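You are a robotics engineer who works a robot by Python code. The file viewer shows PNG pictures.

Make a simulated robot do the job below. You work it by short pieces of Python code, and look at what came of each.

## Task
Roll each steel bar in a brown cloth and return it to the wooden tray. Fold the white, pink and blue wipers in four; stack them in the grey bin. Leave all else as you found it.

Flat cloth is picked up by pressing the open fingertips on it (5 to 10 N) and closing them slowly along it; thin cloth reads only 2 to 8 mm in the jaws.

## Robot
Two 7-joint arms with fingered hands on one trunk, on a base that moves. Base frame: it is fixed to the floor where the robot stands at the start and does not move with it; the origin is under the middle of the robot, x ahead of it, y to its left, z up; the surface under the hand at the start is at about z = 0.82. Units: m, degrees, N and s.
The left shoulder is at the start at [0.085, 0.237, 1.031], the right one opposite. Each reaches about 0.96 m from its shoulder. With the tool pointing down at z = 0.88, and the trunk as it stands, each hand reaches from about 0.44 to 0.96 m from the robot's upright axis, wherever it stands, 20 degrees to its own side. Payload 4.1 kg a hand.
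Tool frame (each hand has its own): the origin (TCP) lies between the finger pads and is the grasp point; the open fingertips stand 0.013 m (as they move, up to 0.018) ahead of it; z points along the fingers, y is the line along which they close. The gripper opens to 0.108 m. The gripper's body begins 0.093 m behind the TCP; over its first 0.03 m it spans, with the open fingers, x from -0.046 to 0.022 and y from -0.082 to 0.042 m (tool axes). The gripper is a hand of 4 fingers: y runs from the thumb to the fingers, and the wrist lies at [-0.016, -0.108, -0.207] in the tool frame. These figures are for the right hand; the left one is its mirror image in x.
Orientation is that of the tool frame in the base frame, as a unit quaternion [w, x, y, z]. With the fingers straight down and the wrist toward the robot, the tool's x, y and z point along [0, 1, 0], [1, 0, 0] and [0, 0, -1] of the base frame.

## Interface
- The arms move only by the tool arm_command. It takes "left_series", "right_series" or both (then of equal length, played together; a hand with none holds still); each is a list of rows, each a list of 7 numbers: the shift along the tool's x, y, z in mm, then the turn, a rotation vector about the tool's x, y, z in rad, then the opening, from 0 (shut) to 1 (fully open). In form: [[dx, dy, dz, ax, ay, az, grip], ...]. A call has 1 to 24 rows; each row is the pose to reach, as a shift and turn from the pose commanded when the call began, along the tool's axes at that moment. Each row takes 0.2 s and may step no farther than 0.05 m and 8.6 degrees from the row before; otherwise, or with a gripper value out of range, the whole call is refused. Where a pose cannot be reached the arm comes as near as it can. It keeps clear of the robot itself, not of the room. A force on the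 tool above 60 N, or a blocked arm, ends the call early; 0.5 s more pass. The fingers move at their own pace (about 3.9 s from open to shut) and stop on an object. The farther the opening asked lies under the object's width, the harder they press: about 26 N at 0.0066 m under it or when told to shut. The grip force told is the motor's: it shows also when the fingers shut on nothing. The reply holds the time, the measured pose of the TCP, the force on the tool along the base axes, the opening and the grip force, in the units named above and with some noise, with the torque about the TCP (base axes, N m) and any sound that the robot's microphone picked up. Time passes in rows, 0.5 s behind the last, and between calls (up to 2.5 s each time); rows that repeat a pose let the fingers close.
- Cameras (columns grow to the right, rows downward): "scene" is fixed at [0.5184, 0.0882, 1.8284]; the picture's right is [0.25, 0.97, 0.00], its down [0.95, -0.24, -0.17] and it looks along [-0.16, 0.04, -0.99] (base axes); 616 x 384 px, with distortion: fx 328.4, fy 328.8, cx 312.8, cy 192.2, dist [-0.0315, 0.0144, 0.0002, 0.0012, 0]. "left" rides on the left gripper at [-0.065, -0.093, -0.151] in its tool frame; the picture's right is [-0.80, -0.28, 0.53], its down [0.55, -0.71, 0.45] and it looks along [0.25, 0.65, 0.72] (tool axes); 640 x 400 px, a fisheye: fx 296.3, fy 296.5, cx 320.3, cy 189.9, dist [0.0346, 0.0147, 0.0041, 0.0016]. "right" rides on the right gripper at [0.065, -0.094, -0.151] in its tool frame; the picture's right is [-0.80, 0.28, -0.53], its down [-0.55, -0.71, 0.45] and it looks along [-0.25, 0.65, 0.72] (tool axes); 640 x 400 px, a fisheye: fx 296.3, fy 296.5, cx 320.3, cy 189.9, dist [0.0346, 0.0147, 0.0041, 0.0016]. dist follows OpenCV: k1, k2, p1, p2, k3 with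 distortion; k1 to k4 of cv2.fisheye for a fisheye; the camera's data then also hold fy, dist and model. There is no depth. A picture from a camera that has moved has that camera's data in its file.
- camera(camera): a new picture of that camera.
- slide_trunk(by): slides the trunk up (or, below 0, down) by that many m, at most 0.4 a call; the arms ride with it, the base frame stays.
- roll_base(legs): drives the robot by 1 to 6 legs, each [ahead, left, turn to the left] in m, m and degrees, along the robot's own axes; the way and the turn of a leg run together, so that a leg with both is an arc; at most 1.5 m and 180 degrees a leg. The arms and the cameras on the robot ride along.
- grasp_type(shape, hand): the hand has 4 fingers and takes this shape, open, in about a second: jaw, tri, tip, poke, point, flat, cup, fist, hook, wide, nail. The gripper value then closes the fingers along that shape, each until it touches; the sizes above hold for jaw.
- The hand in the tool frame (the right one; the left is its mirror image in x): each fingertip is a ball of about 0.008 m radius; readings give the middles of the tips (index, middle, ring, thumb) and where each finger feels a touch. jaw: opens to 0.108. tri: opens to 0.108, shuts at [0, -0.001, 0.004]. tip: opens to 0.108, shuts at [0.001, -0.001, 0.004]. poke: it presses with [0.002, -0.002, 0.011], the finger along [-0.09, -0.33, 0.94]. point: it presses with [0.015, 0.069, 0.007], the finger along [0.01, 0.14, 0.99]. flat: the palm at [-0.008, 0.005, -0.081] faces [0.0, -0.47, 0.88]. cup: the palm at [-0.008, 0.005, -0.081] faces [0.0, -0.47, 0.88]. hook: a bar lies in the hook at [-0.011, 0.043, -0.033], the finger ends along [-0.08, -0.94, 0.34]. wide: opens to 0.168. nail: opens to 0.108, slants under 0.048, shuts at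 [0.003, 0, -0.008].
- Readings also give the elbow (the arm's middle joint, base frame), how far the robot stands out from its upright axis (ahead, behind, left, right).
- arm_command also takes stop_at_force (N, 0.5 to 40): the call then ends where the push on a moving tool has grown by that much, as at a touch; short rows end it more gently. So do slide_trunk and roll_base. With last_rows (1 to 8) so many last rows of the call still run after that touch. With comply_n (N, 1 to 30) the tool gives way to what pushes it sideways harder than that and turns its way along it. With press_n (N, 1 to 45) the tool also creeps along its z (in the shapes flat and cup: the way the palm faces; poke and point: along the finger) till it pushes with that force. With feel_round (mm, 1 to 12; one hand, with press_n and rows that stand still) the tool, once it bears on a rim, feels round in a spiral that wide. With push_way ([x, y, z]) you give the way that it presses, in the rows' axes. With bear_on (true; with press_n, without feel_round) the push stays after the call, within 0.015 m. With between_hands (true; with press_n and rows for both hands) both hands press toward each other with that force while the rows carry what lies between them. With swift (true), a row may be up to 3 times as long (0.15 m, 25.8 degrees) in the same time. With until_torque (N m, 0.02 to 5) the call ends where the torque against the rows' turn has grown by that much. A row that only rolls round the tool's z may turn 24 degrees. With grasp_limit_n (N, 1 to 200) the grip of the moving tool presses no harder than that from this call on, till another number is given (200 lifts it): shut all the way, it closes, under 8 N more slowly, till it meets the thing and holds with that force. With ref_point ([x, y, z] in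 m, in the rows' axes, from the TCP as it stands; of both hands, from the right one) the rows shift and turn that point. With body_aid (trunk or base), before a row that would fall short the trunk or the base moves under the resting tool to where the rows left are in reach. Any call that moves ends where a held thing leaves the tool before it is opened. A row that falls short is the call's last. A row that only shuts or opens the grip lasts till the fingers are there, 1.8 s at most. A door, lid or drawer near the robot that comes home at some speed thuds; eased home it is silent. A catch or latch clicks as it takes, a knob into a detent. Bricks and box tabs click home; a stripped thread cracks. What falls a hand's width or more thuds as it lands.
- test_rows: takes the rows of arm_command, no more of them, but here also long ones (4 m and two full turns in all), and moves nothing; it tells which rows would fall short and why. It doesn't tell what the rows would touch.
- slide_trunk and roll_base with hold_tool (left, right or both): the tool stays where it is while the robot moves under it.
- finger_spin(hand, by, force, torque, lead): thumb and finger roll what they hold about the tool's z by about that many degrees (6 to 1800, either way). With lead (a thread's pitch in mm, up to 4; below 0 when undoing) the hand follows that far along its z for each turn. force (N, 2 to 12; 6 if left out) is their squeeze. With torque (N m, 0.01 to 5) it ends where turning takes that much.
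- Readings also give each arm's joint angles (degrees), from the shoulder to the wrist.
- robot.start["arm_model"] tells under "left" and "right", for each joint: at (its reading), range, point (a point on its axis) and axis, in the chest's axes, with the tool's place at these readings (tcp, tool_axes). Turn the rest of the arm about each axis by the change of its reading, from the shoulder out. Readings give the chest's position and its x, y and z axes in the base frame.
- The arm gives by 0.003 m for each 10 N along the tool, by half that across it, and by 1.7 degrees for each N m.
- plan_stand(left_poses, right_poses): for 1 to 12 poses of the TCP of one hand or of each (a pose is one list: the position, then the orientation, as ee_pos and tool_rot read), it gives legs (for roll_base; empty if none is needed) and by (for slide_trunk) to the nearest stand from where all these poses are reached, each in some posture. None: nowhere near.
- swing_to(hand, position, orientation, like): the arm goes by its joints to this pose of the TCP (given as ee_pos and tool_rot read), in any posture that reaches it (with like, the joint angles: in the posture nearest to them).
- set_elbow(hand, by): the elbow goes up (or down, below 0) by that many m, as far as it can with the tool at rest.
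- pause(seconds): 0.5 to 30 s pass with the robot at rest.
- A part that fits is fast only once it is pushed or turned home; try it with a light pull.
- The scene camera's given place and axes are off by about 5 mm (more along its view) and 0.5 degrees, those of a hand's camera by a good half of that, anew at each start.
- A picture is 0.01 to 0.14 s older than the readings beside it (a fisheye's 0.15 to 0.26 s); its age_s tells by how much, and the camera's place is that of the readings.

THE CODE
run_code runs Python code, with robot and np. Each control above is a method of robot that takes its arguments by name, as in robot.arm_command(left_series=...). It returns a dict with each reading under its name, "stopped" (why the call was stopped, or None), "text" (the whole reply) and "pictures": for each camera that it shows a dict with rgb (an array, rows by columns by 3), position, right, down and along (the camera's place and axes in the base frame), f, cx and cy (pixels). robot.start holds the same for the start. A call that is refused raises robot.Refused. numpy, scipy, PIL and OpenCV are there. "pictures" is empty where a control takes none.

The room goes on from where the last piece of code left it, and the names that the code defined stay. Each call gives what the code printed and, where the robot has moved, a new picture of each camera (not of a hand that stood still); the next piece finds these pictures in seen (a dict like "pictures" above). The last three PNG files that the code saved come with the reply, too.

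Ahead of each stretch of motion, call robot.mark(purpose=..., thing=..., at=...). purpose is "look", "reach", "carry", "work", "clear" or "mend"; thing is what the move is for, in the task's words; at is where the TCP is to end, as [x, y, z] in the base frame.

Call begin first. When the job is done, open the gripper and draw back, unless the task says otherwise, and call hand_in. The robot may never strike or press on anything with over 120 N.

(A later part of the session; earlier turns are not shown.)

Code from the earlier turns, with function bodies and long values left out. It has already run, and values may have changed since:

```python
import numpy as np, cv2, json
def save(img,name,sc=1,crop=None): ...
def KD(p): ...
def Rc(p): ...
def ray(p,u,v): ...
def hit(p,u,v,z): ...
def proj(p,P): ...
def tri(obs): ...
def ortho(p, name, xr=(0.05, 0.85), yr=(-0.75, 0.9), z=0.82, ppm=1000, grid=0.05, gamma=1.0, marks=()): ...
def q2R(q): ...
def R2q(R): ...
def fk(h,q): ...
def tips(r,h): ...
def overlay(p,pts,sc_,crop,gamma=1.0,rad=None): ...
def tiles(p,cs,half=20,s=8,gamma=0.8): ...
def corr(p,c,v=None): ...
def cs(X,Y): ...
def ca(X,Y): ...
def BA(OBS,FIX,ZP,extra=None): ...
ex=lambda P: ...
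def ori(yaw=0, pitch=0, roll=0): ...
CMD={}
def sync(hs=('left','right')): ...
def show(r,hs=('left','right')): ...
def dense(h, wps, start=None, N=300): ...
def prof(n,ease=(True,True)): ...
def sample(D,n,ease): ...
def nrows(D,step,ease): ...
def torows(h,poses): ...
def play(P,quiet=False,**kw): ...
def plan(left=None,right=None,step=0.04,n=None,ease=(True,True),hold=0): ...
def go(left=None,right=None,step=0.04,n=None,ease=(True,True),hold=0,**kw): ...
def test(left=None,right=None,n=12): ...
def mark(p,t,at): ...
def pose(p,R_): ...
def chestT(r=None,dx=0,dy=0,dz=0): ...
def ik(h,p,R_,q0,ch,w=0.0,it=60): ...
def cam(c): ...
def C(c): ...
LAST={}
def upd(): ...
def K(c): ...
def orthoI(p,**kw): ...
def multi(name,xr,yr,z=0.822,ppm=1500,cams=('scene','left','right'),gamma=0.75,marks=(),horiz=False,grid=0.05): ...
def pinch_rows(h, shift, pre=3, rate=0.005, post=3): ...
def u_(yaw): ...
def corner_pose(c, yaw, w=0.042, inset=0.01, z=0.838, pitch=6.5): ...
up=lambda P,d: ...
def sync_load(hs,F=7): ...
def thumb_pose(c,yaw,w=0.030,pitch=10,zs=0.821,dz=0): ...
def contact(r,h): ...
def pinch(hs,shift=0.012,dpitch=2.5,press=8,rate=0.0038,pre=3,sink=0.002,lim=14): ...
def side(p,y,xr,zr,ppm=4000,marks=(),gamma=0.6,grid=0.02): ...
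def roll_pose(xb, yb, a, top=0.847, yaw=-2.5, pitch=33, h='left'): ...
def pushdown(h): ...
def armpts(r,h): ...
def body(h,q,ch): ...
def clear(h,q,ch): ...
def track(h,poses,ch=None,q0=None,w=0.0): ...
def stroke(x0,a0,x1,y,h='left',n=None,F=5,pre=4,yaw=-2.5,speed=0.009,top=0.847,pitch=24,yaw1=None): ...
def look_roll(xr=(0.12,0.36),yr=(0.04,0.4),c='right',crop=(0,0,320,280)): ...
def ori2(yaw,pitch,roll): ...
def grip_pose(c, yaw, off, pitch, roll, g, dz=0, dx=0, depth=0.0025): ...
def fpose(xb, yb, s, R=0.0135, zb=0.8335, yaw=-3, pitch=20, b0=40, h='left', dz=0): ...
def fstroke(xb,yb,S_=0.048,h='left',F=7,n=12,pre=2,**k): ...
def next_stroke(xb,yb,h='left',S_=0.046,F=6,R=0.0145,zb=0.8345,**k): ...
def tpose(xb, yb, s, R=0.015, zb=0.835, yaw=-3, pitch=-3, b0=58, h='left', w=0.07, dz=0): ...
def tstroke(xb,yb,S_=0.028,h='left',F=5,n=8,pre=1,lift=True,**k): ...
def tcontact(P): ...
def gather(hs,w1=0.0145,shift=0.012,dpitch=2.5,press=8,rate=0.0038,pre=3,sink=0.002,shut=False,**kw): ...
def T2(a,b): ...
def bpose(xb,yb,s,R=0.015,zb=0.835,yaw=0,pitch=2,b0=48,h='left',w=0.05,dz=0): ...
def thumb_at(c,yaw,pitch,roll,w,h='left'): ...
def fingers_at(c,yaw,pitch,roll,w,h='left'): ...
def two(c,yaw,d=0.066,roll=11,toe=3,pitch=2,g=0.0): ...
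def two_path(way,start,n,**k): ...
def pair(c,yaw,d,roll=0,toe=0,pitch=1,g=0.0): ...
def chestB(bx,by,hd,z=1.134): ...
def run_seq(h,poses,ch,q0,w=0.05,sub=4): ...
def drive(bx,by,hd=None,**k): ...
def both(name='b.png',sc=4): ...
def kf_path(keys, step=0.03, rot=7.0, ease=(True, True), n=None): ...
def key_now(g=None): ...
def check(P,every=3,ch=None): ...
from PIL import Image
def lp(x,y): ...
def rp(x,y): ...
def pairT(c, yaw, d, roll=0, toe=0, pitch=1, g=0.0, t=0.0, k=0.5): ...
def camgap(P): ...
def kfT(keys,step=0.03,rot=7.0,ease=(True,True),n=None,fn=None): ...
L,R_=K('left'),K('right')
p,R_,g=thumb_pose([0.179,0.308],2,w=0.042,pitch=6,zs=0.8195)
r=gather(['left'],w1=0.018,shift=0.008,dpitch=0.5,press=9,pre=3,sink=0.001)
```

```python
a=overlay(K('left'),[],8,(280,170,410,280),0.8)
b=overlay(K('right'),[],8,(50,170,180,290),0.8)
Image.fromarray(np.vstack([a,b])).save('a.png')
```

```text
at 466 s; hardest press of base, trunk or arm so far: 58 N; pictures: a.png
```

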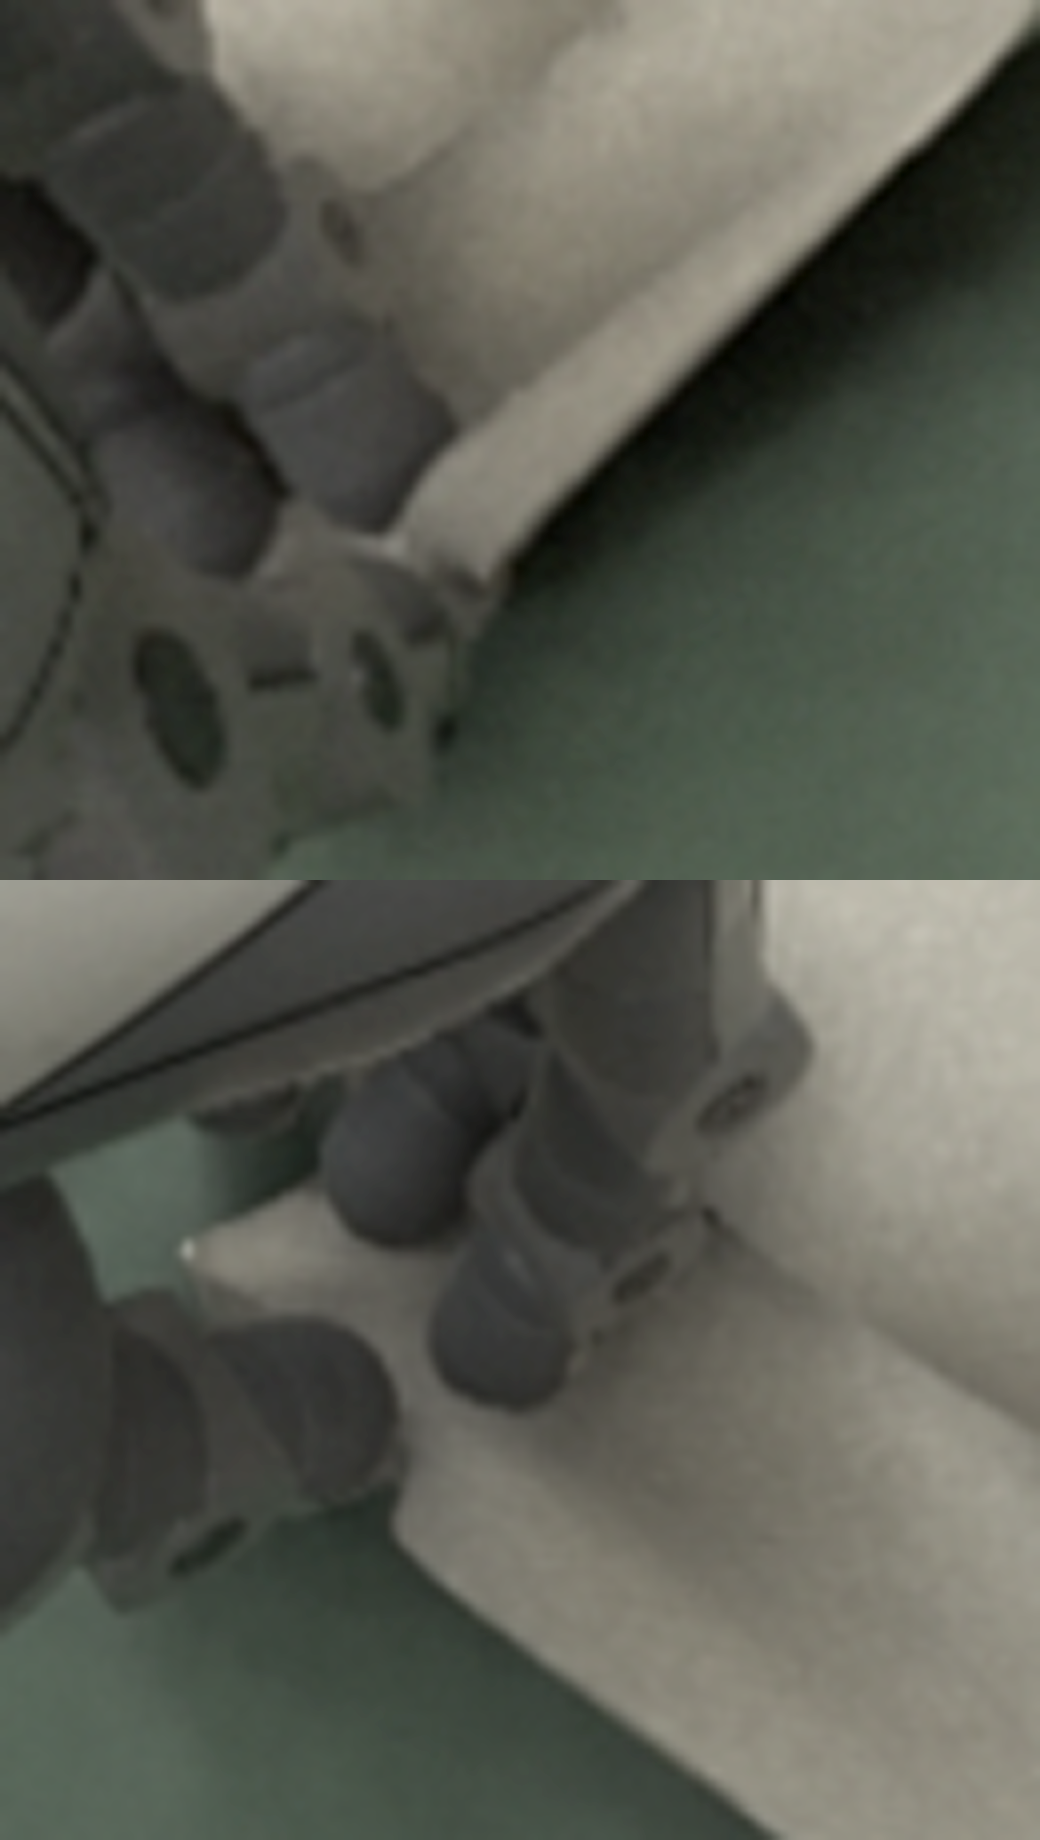

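```python
r=gather(['left'],w1=0.018,shift=0,dpitch=-1.5,press=8,pre=1,sink=0,shut=True,grasp_limit_n=14)
p,R_=CMD['left']
r=go(left=[(p+[0,0,0.015],R_,0),(p+[-0.005,0.0,0.045],R_,0)],step=0.015)
both()
```

```text
t 468.1 stopped: None | base [-0.4409, 0.3558, -0.9] chest z 1.1345
  left [0.2174, 0.3095, 0.832] yaw/pitch/roll [2.2 5.1 0.1] F [1.2, 2.6, 8.4] T [-0.33, -0.03, -0.23] w 0.0082 gf 13.9 elb [-0.01, 0.643, 0.974] q [60.3, 22.2, -68.5, 101.4, 21.5, -92.5, 85.9]
  * left_mean force [1.09, 2.53, 8.62]
  * right_mean force [-1.14, -0.02, -0.24]
  * left joints allow a turn about the tool's z of [190.0, -50.0]
  * hardest press of base, trunk or arm so far 58 N
  * stops so far 1
left [[-0.0083, 0.0068, 0.0026], [0.0104, 0.0103, 0.0026], [0.0276, 0.0074, 0.0007], [-0.0021, -0.0036, -0.0005]] tips z [0.83   0.8304 0.832  0.8322]
t 470.0 stopped: None | base [-0.441, 0.3558, -0.9] chest z 1.1344
  left [0.212, 0.3095, 0.8738] yaw/pitch/roll [2.2 4.8 0.2] F [0.9, 1.2, 0.3] T [-0.21, 0.08, -0.19] w 0.004 gf 14.0 elb [-0.002, 0.641, 0.991] q [62.6, 22.6, -65.0, 104.9, 24.7, -97.4, 84.7]
  * left joints allow a turn about the tool's z of [210.0, -40.0]
  * hardest press of base, trunk or arm so far 58 N
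  * stops so far 1
at 470 s; hardest press of base, trunk or arm so far: 58 N; pictures: scene, left, b.png
```

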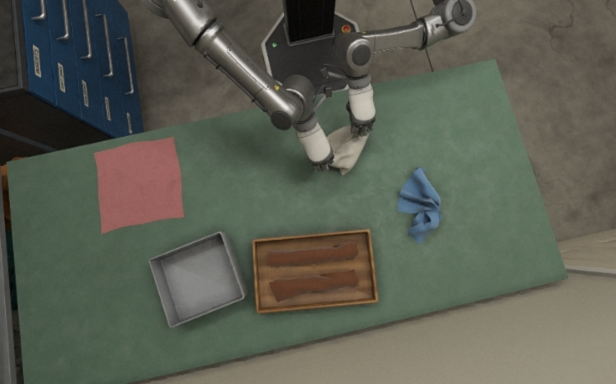

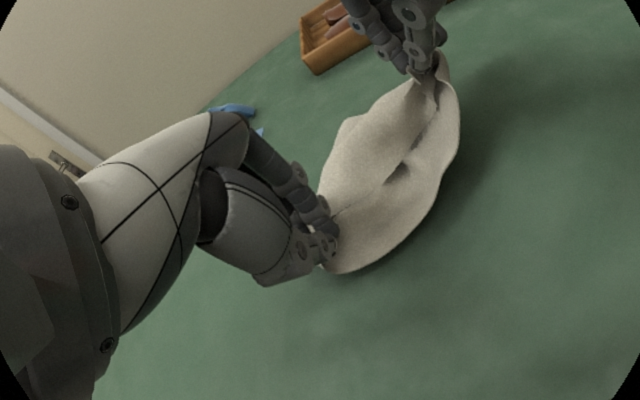

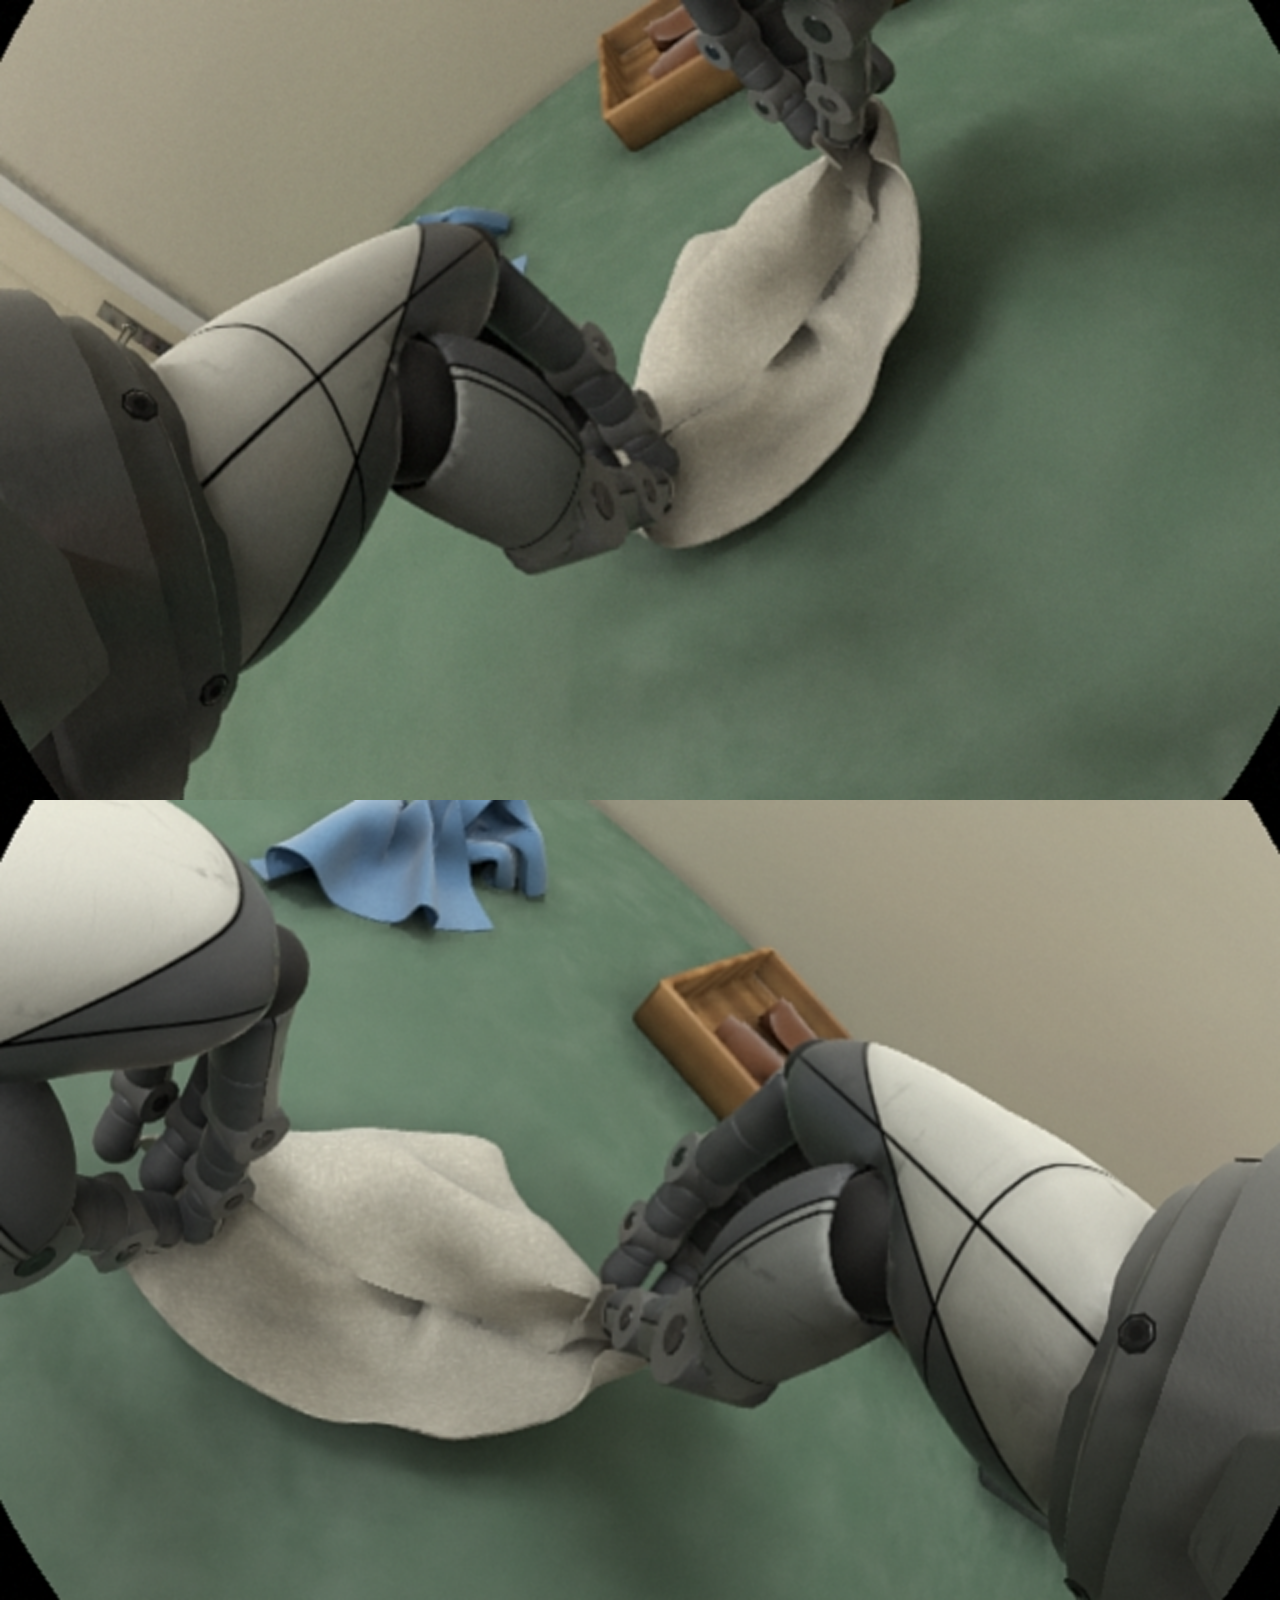

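```python
l,r_=pair([0.25,0.28,1.12],12,0.106,0,0,0,0)
l1,r1=pair([0.25,0.265,0.99],18,0.095,0,0,2,0)
P=plan(left=[l1,l],right=[r1,r_],step=0.025)
print(len(P['left']),camgap(P)); check(P)
mark('mend','white wiper',r_[0])
r=play(P); both()
```

```text
13 0.05806252331130056
left err 0.0000 margin [(10, 5), (7, 5), (9, 5), (15, 5), (20, 5)] clear 0.126 [103.  45. -76. 106.  73. -92.  95.]
right err 0.0000 margin [(20, 7), (21, 6), (19, 6), (21, 6), (22, 6)] clear 0.225 [ 106.   62.  -88.   80.  -85.   62. -150.]
t 473.4 stopped: stopped in row 13 (left hand): the held thing left the tool; the commanded pose is now the measured one | base [-0.441, 0.3558, -0.9] chest z 1.1339
  left [0.2293, 0.3836, 1.1191] yaw/pitch/roll [12.  -0.1  0.3] F [1.1, 1.7, -1.1] T [-0.35, 0.07, -0.25] w 0.0 gf 3.0 elb [0.014, 0.692, 1.235] q [94.5, 40.9, -64.0, 105.4, 66.1, -102.0, 91.8]
  right [0.2711, 0.1747, 1.1179] yaw/pitch/roll [12.  -0.   0.4] F [0.2, 0.5, -1.7] T [-0.1, -0.04, -0.02] w 0.0041 gf 13.7 elb [-0.092, -0.074, 1.359] q [117.6, 61.1, -108.5, 80.6, -72.9, 50.5, -152.2]
  * left joints allow a turn about the tool's z of [150.0, -60.0]
  * right joints allow a turn about the tool's z of [130.0, -10.0]
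  * hardest press of base, trunk or arm so far 58 N
  * stops so far 1
  * stopped in row 13 (left hand) the held thing left the tool; the commanded pose is now the measured one
at 475 s; hardest press of base, trunk or arm so far: 58 N; pictures: scene, right, left, b.png
```

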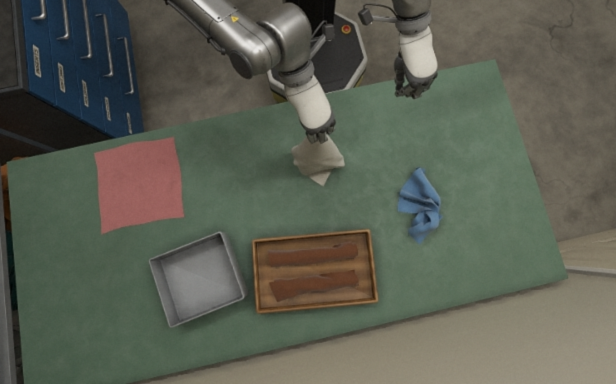

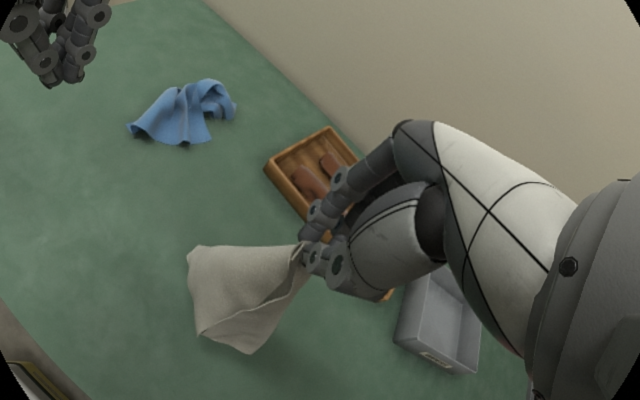

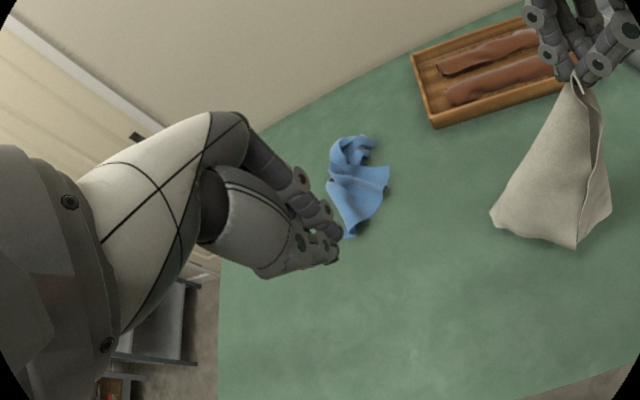

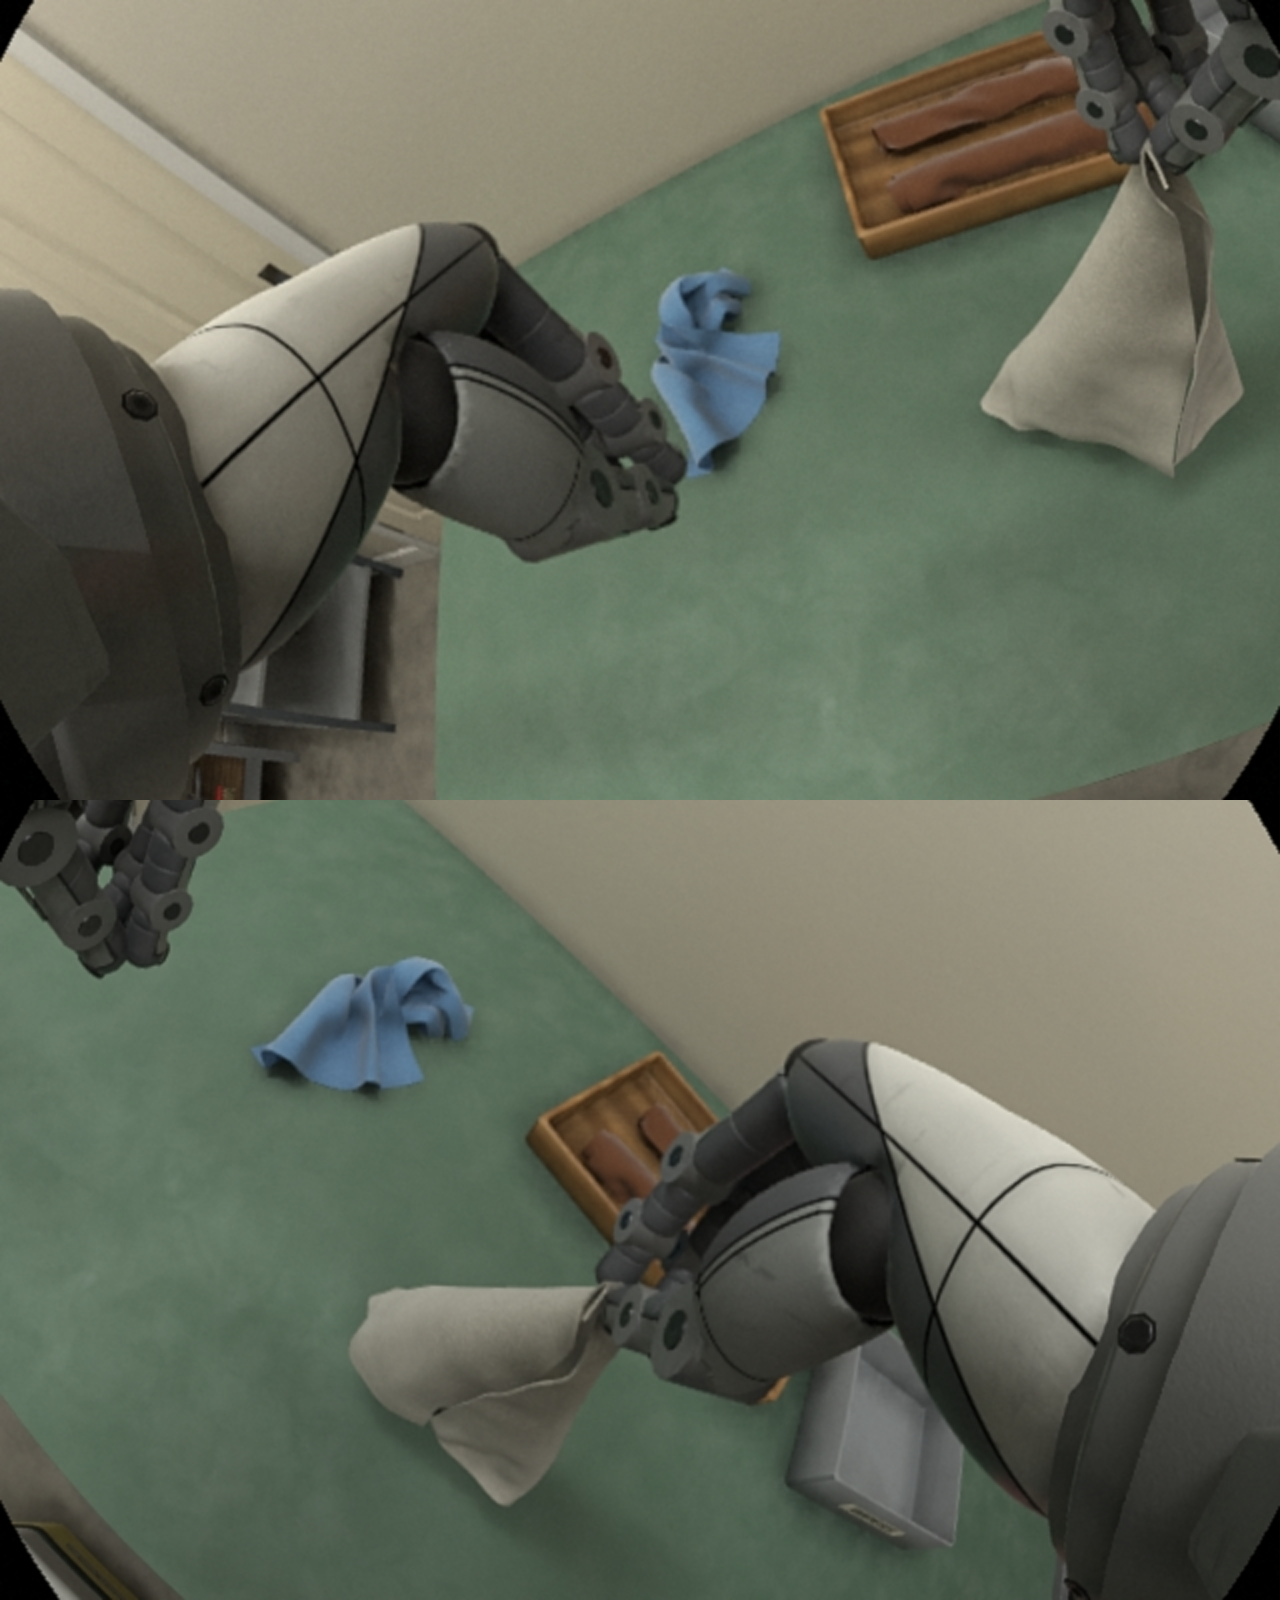

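```python
a=overlay(K('left'),[],6,(470,60,640,260),0.8)
b=overlay(K('right'),[],6,(160,220,330,370),0.8)
Image.fromarray(a).save('a.png');Image.fromarray(b).save('b.png')
Image.fromarray(overlay(K('scene'),[],10,(275,110,365,200),0.8)).save('c.png')
```

```text
at 475 s; hardest press of base, trunk or arm so far: 58 N; pictures: a.png, b.png, c.png
```

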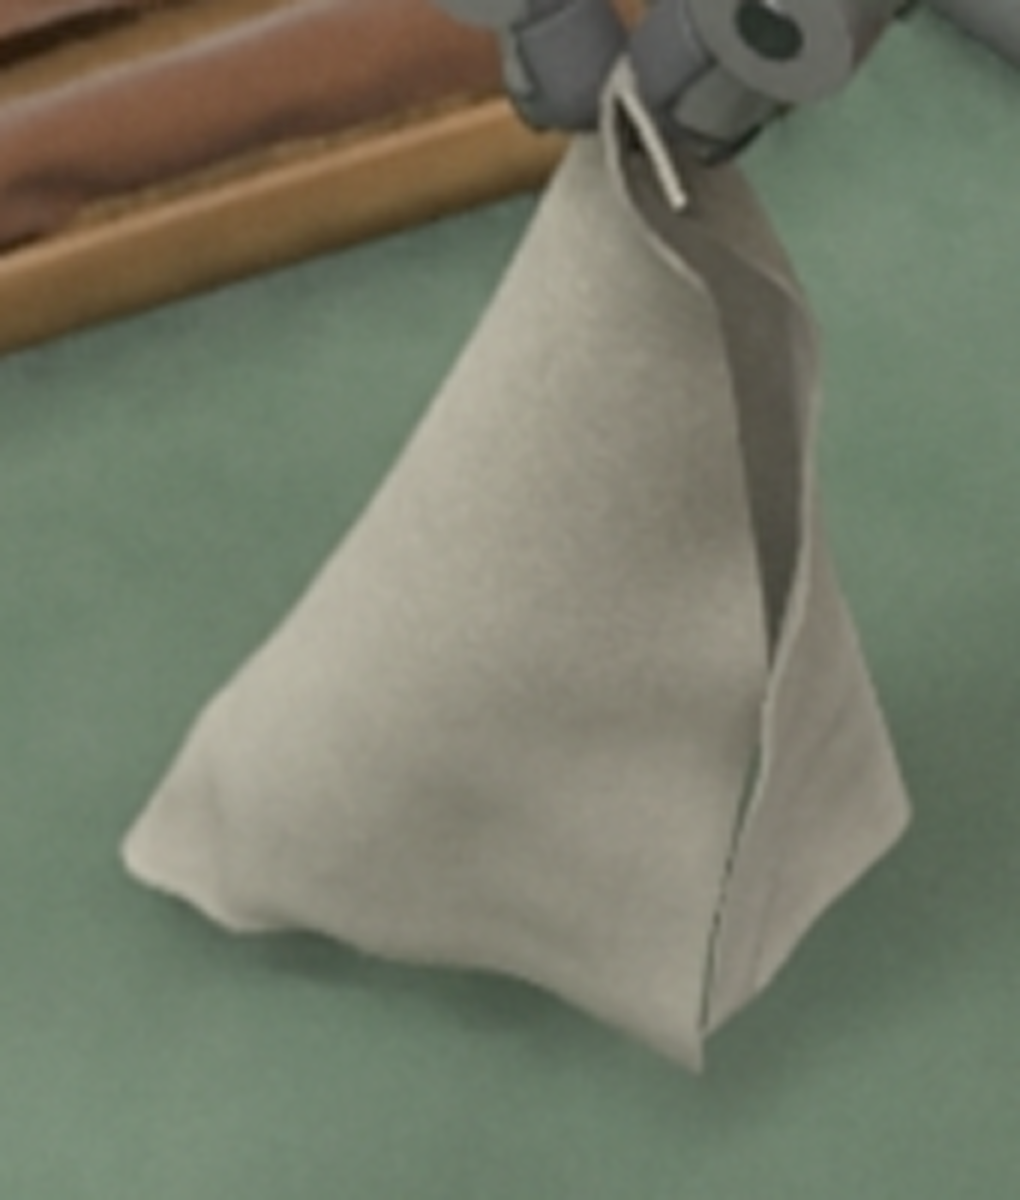

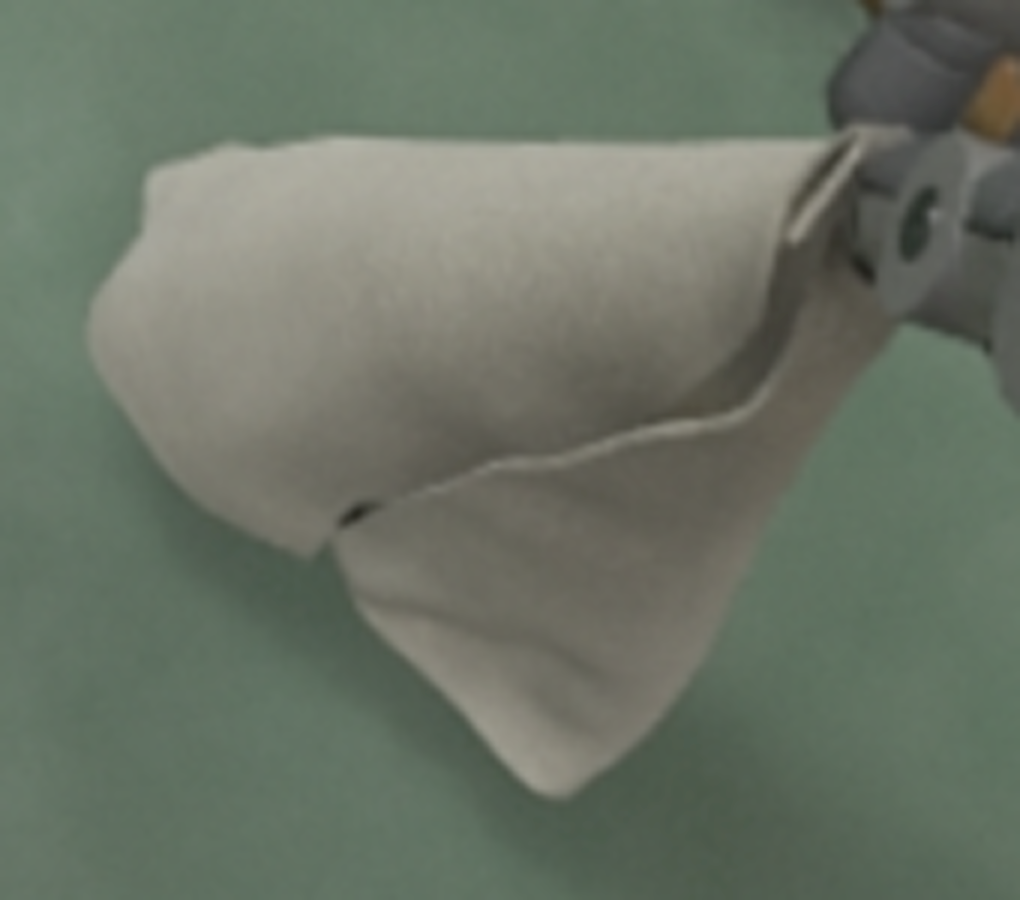

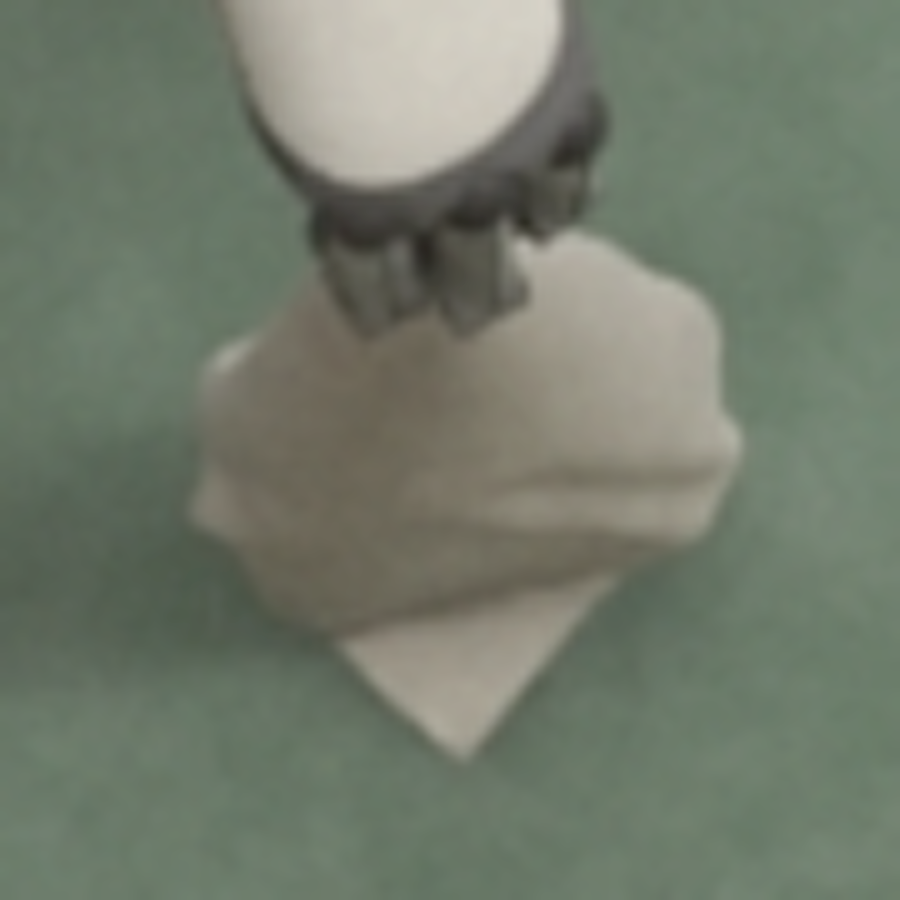

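```python
L,R_=K('left'),K('right')
def lp(x,y): return (L,470+x/6-.5,60+y/6-.5)
def rp(x,y): return (R_,160+x/6-.5,220+y/6-.5)
for n,a,b in [('Lc',(702,1073),(310,558)),('Rc',(706,1035),(335,535)),('Rv',(912,815),(560,798)),('Lv',(122,852),(150,180)),('kink',(815,400),(745,412))]:
    X,e=tri([lp(*a),rp(*b)]); print(n,X.round(3),e)
print(hit(K('scene'),275+46.5-.5,110+76.3-.5,0.822))
```

```text
Lc [0.213 0.192 0.992] [0.0128, 0.0128]
Rc [0.216 0.192 1.002] [0.0129, 0.0129]
Rv [0.227 0.129 0.968] [0.001, 0.001]
Lv [0.271 0.254 0.968] [0.0101, 0.0101]
kink [0.249 0.171 1.081] [0.0033, 0.0033]
[0.35858436 0.16719713 0.822     ]
at 475 s; hardest press of base, trunk or arm so far: 58 N; pictures: none, as the robot has not moved
```

```python
both()
a=overlay(K('left'),[],5,(450,50,640,280),0.8)
b=overlay(K('right'),[],5,(150,200,340,390),0.8)
Image.fromarray(np.vstack([a,b])).save('a.png')
Image.fromarray(overlay(K('scene'),[],10,(275,110,365,200),0.8)).save('c.png')
print(LAST['left']['position'],LAST['right']['position'],CMD['left'][0],CMD['right'][0])
```

```text
[0.1508 0.2996 1.2695] [0.1665 0.2184 1.2688] [0.2293 0.3836 1.1191] [0.2711 0.1747 1.1179]
at 480 s; hardest press of base, trunk or arm so far: 58 N; pictures: b.png, c.png
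```

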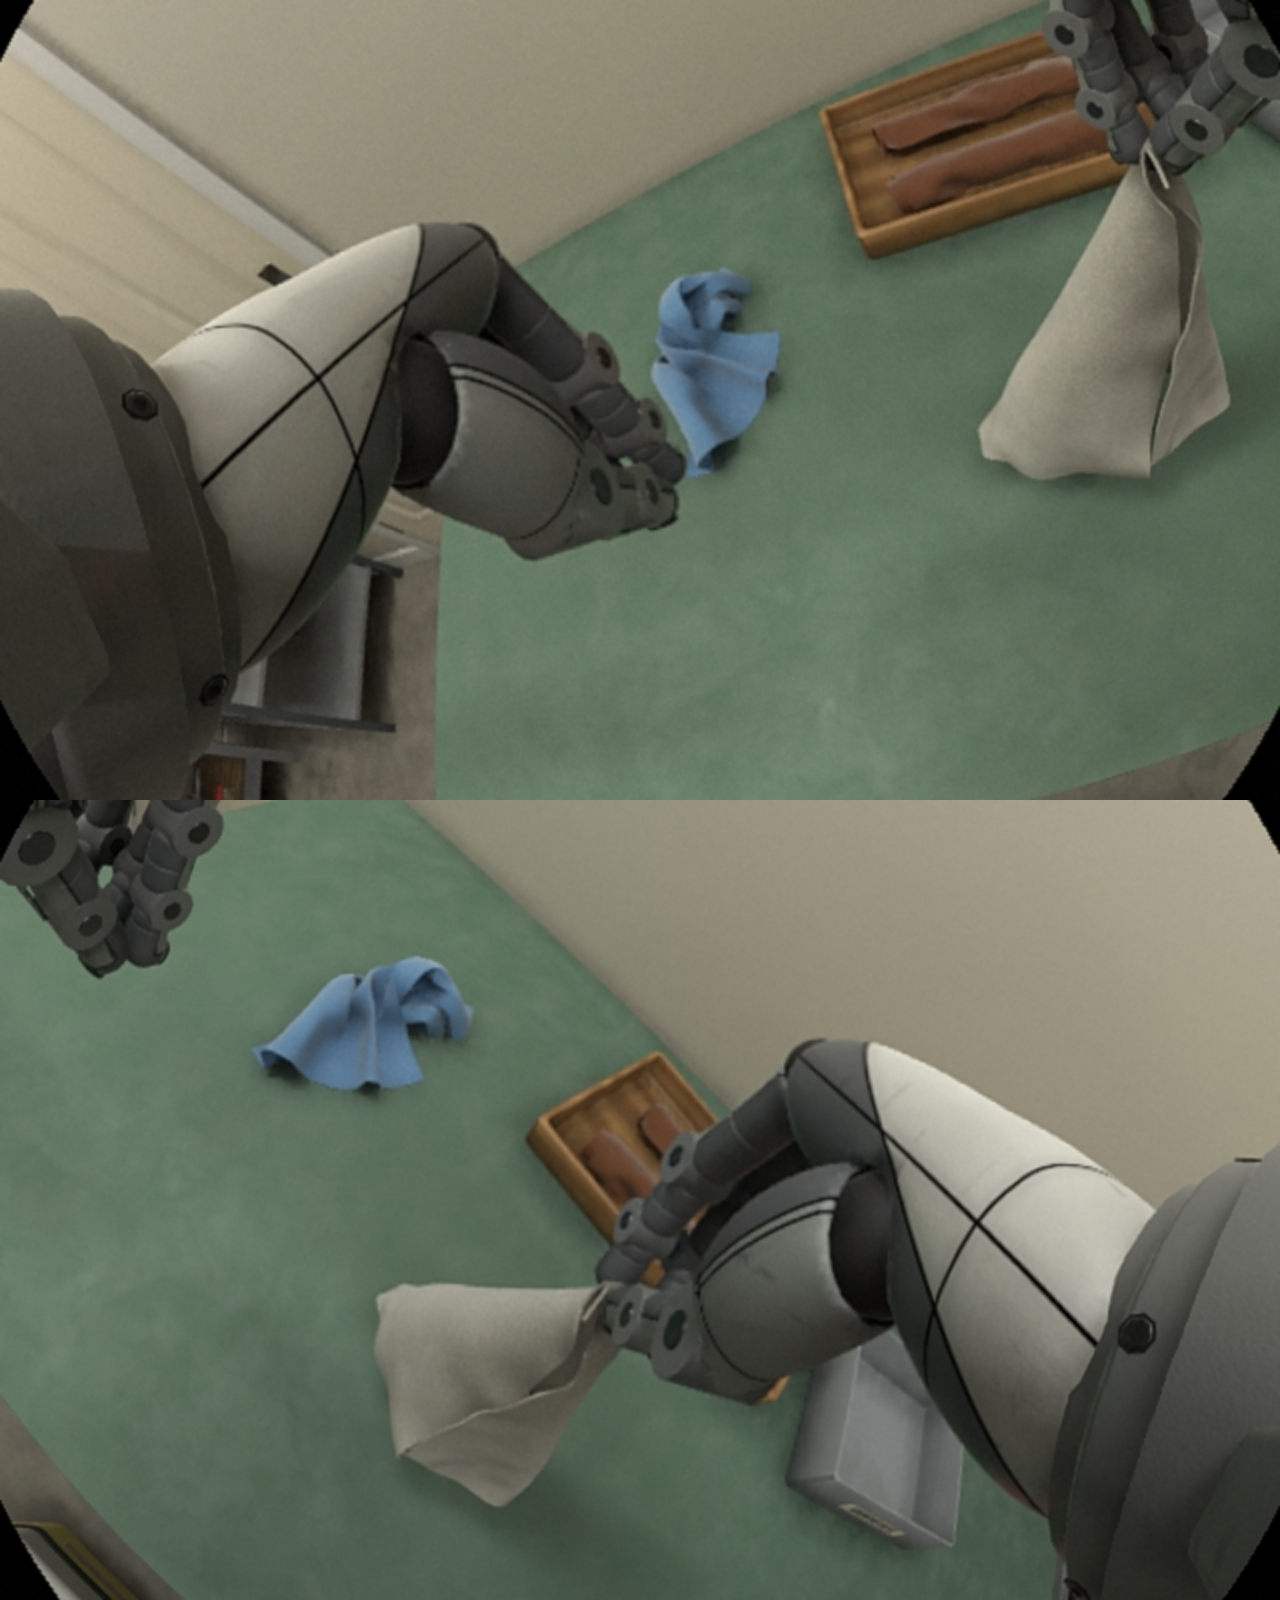

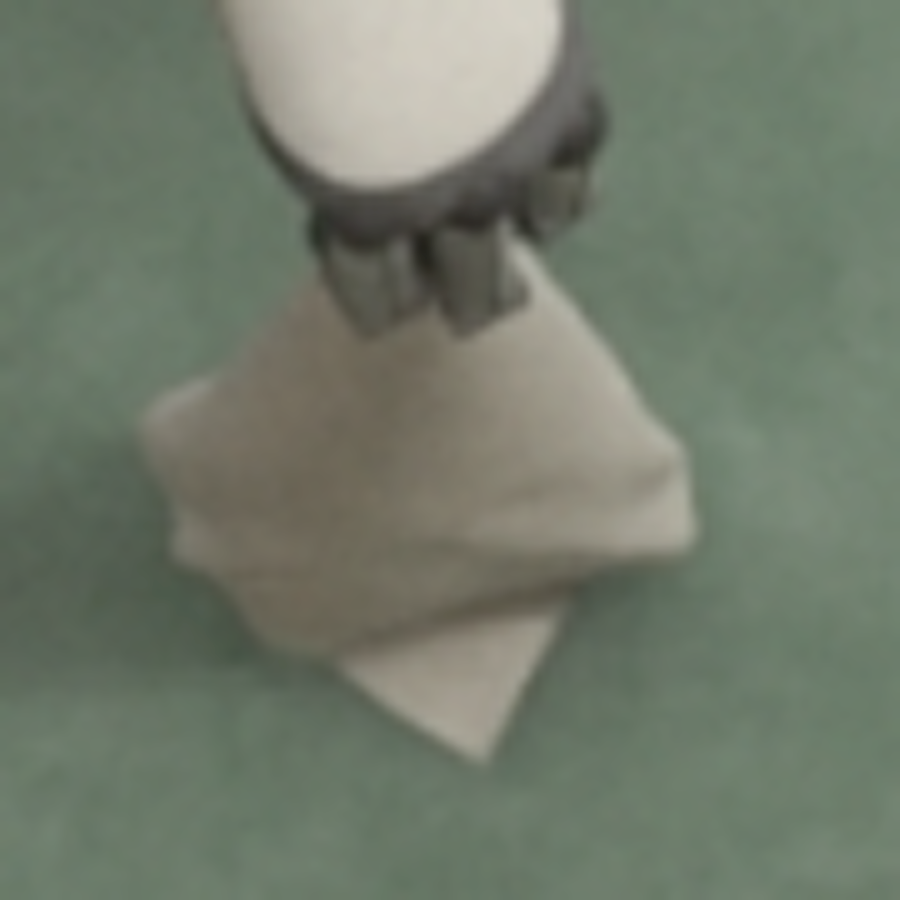

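```python
L,R_=K('left'),K('right')
def lp(x,y): return (L,x/2-.5,y/2-.5)
def rp(x,y): return (R_,x/2-.5,(y-800)/2-.5)
for n,a,b in [('Lc',(1149,477),(398,1455)),('Rc',(1152,470),(405,1455)),('Rv',(1228,403),(500,1505)),('Lv',(980,440),(378,1302))]:
    X,e=tri([lp(*a),rp(*b)]); print(n,X.round(3),e)
print(hit(K('scene'),275+48.5-.5,110+76.3-.5,0.822))
```

```text
Lc [0.217 0.185 0.933] [0.0002, 0.0002]
Rc [0.219 0.182 0.935] [0.0003, 0.0003]
Rv [0.232 0.124 0.936] [0.0022, 0.0022]
Lv [0.301 0.255 0.861] [0.0022, 0.0022]
[0.36010743 0.17322394 0.822     ]
at 480 s; hardest press of base, trunk or arm so far: 58 N; pictures: none, as the robot has not moved
```

```python
P=plan(left=[([0.19,0.36,1.0],ori(-10,5,-2),0.25),([0.16,0.30,0.885],ori(-25,8,0),0.44)],step=0.035)
check(P)
mark('mend','white wiper',[0.16,0.30,0.885])
r=play(P); both()
```

```text
left err 0.0000 margin [(20, 5), (21, 3), (22, 3), (24, 3)] clear 0.171 [ 75.  38. -84. 120.  30. -72.  85.]
t 482.9 stopped: None | base [-0.441, 0.3558, -0.9] chest z 1.1345
  left [0.1606, 0.2999, 0.8848] yaw/pitch/roll [-25.1   8.2   0.2] F [1.4, 1.9, 1.0] T [-0.32, 0.35, -0.17] w 0.045 gf 0.0 elb [0.006, 0.712, 1.068] q [71.1, 36.6, -79.4, 119.4, 29.2, -74.3, 80.9]
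  * left joints allow a turn about the tool's z of [60.0, -100.0]
  * hardest press of base, trunk or arm so far 58 N
  * stops so far 1
at 483 s; hardest press of base, trunk or arm so far: 58 N; pictures: scene, left, b.png
```

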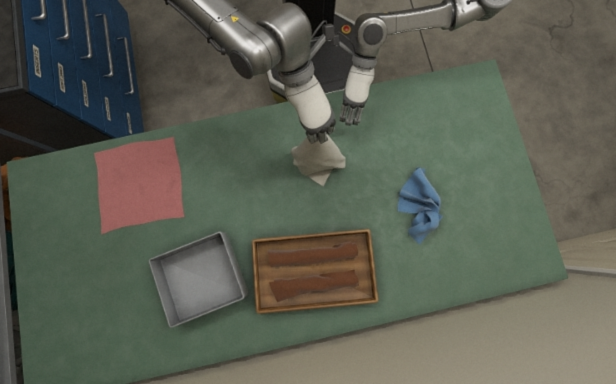

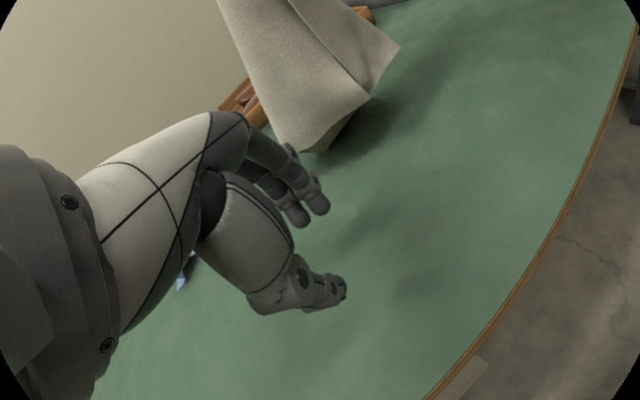

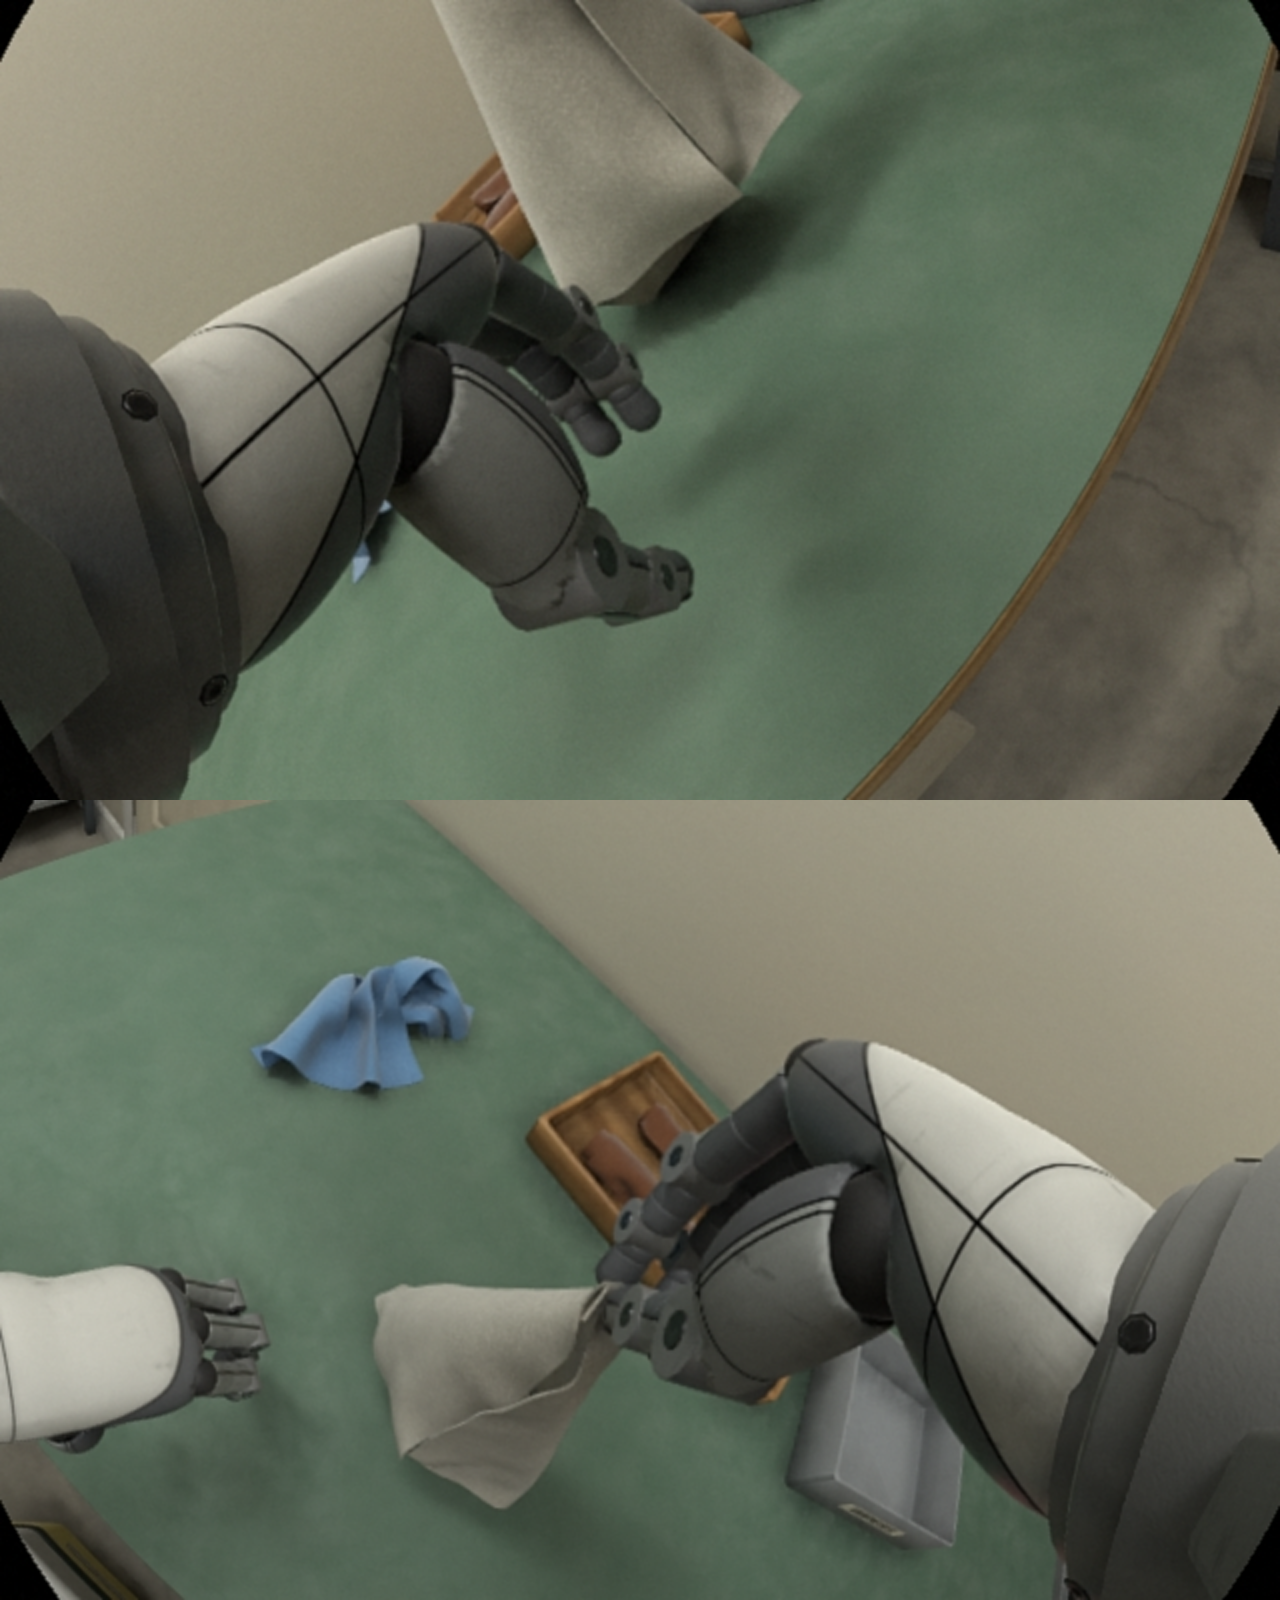

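```python
L,R_=K('left'),K('right')
for n,a,b in [('Lc',(741,197),(404,1459)),('Rc',(738,183),(408,1455)),('Rv',(802,97),(505,1507)),('Lv',(600,303),(376,1345))]:
    X,e=tri([lp(*a),rp(*b)]); print(n,X.round(3),e,np.linalg.norm(X-CMD['right'][0]).round(3))
Image.fromarray(overlay(L,[],5,(210,0,430,190),0.7)).save('a.png')
```

```text
Lc [0.225 0.176 0.885] [0.0006, 0.0006] 0.238
Rc [0.227 0.174 0.89 ] [0.0013, 0.0013] 0.232
Rv [0.24  0.105 0.886] [0.0001, 0.0001] 0.244
Lv [0.273 0.24  0.873] [0.0057, 0.0057] 0.253
at 483 s; hardest press of base, trunk or arm so far: 58 N; pictures: a.png
```

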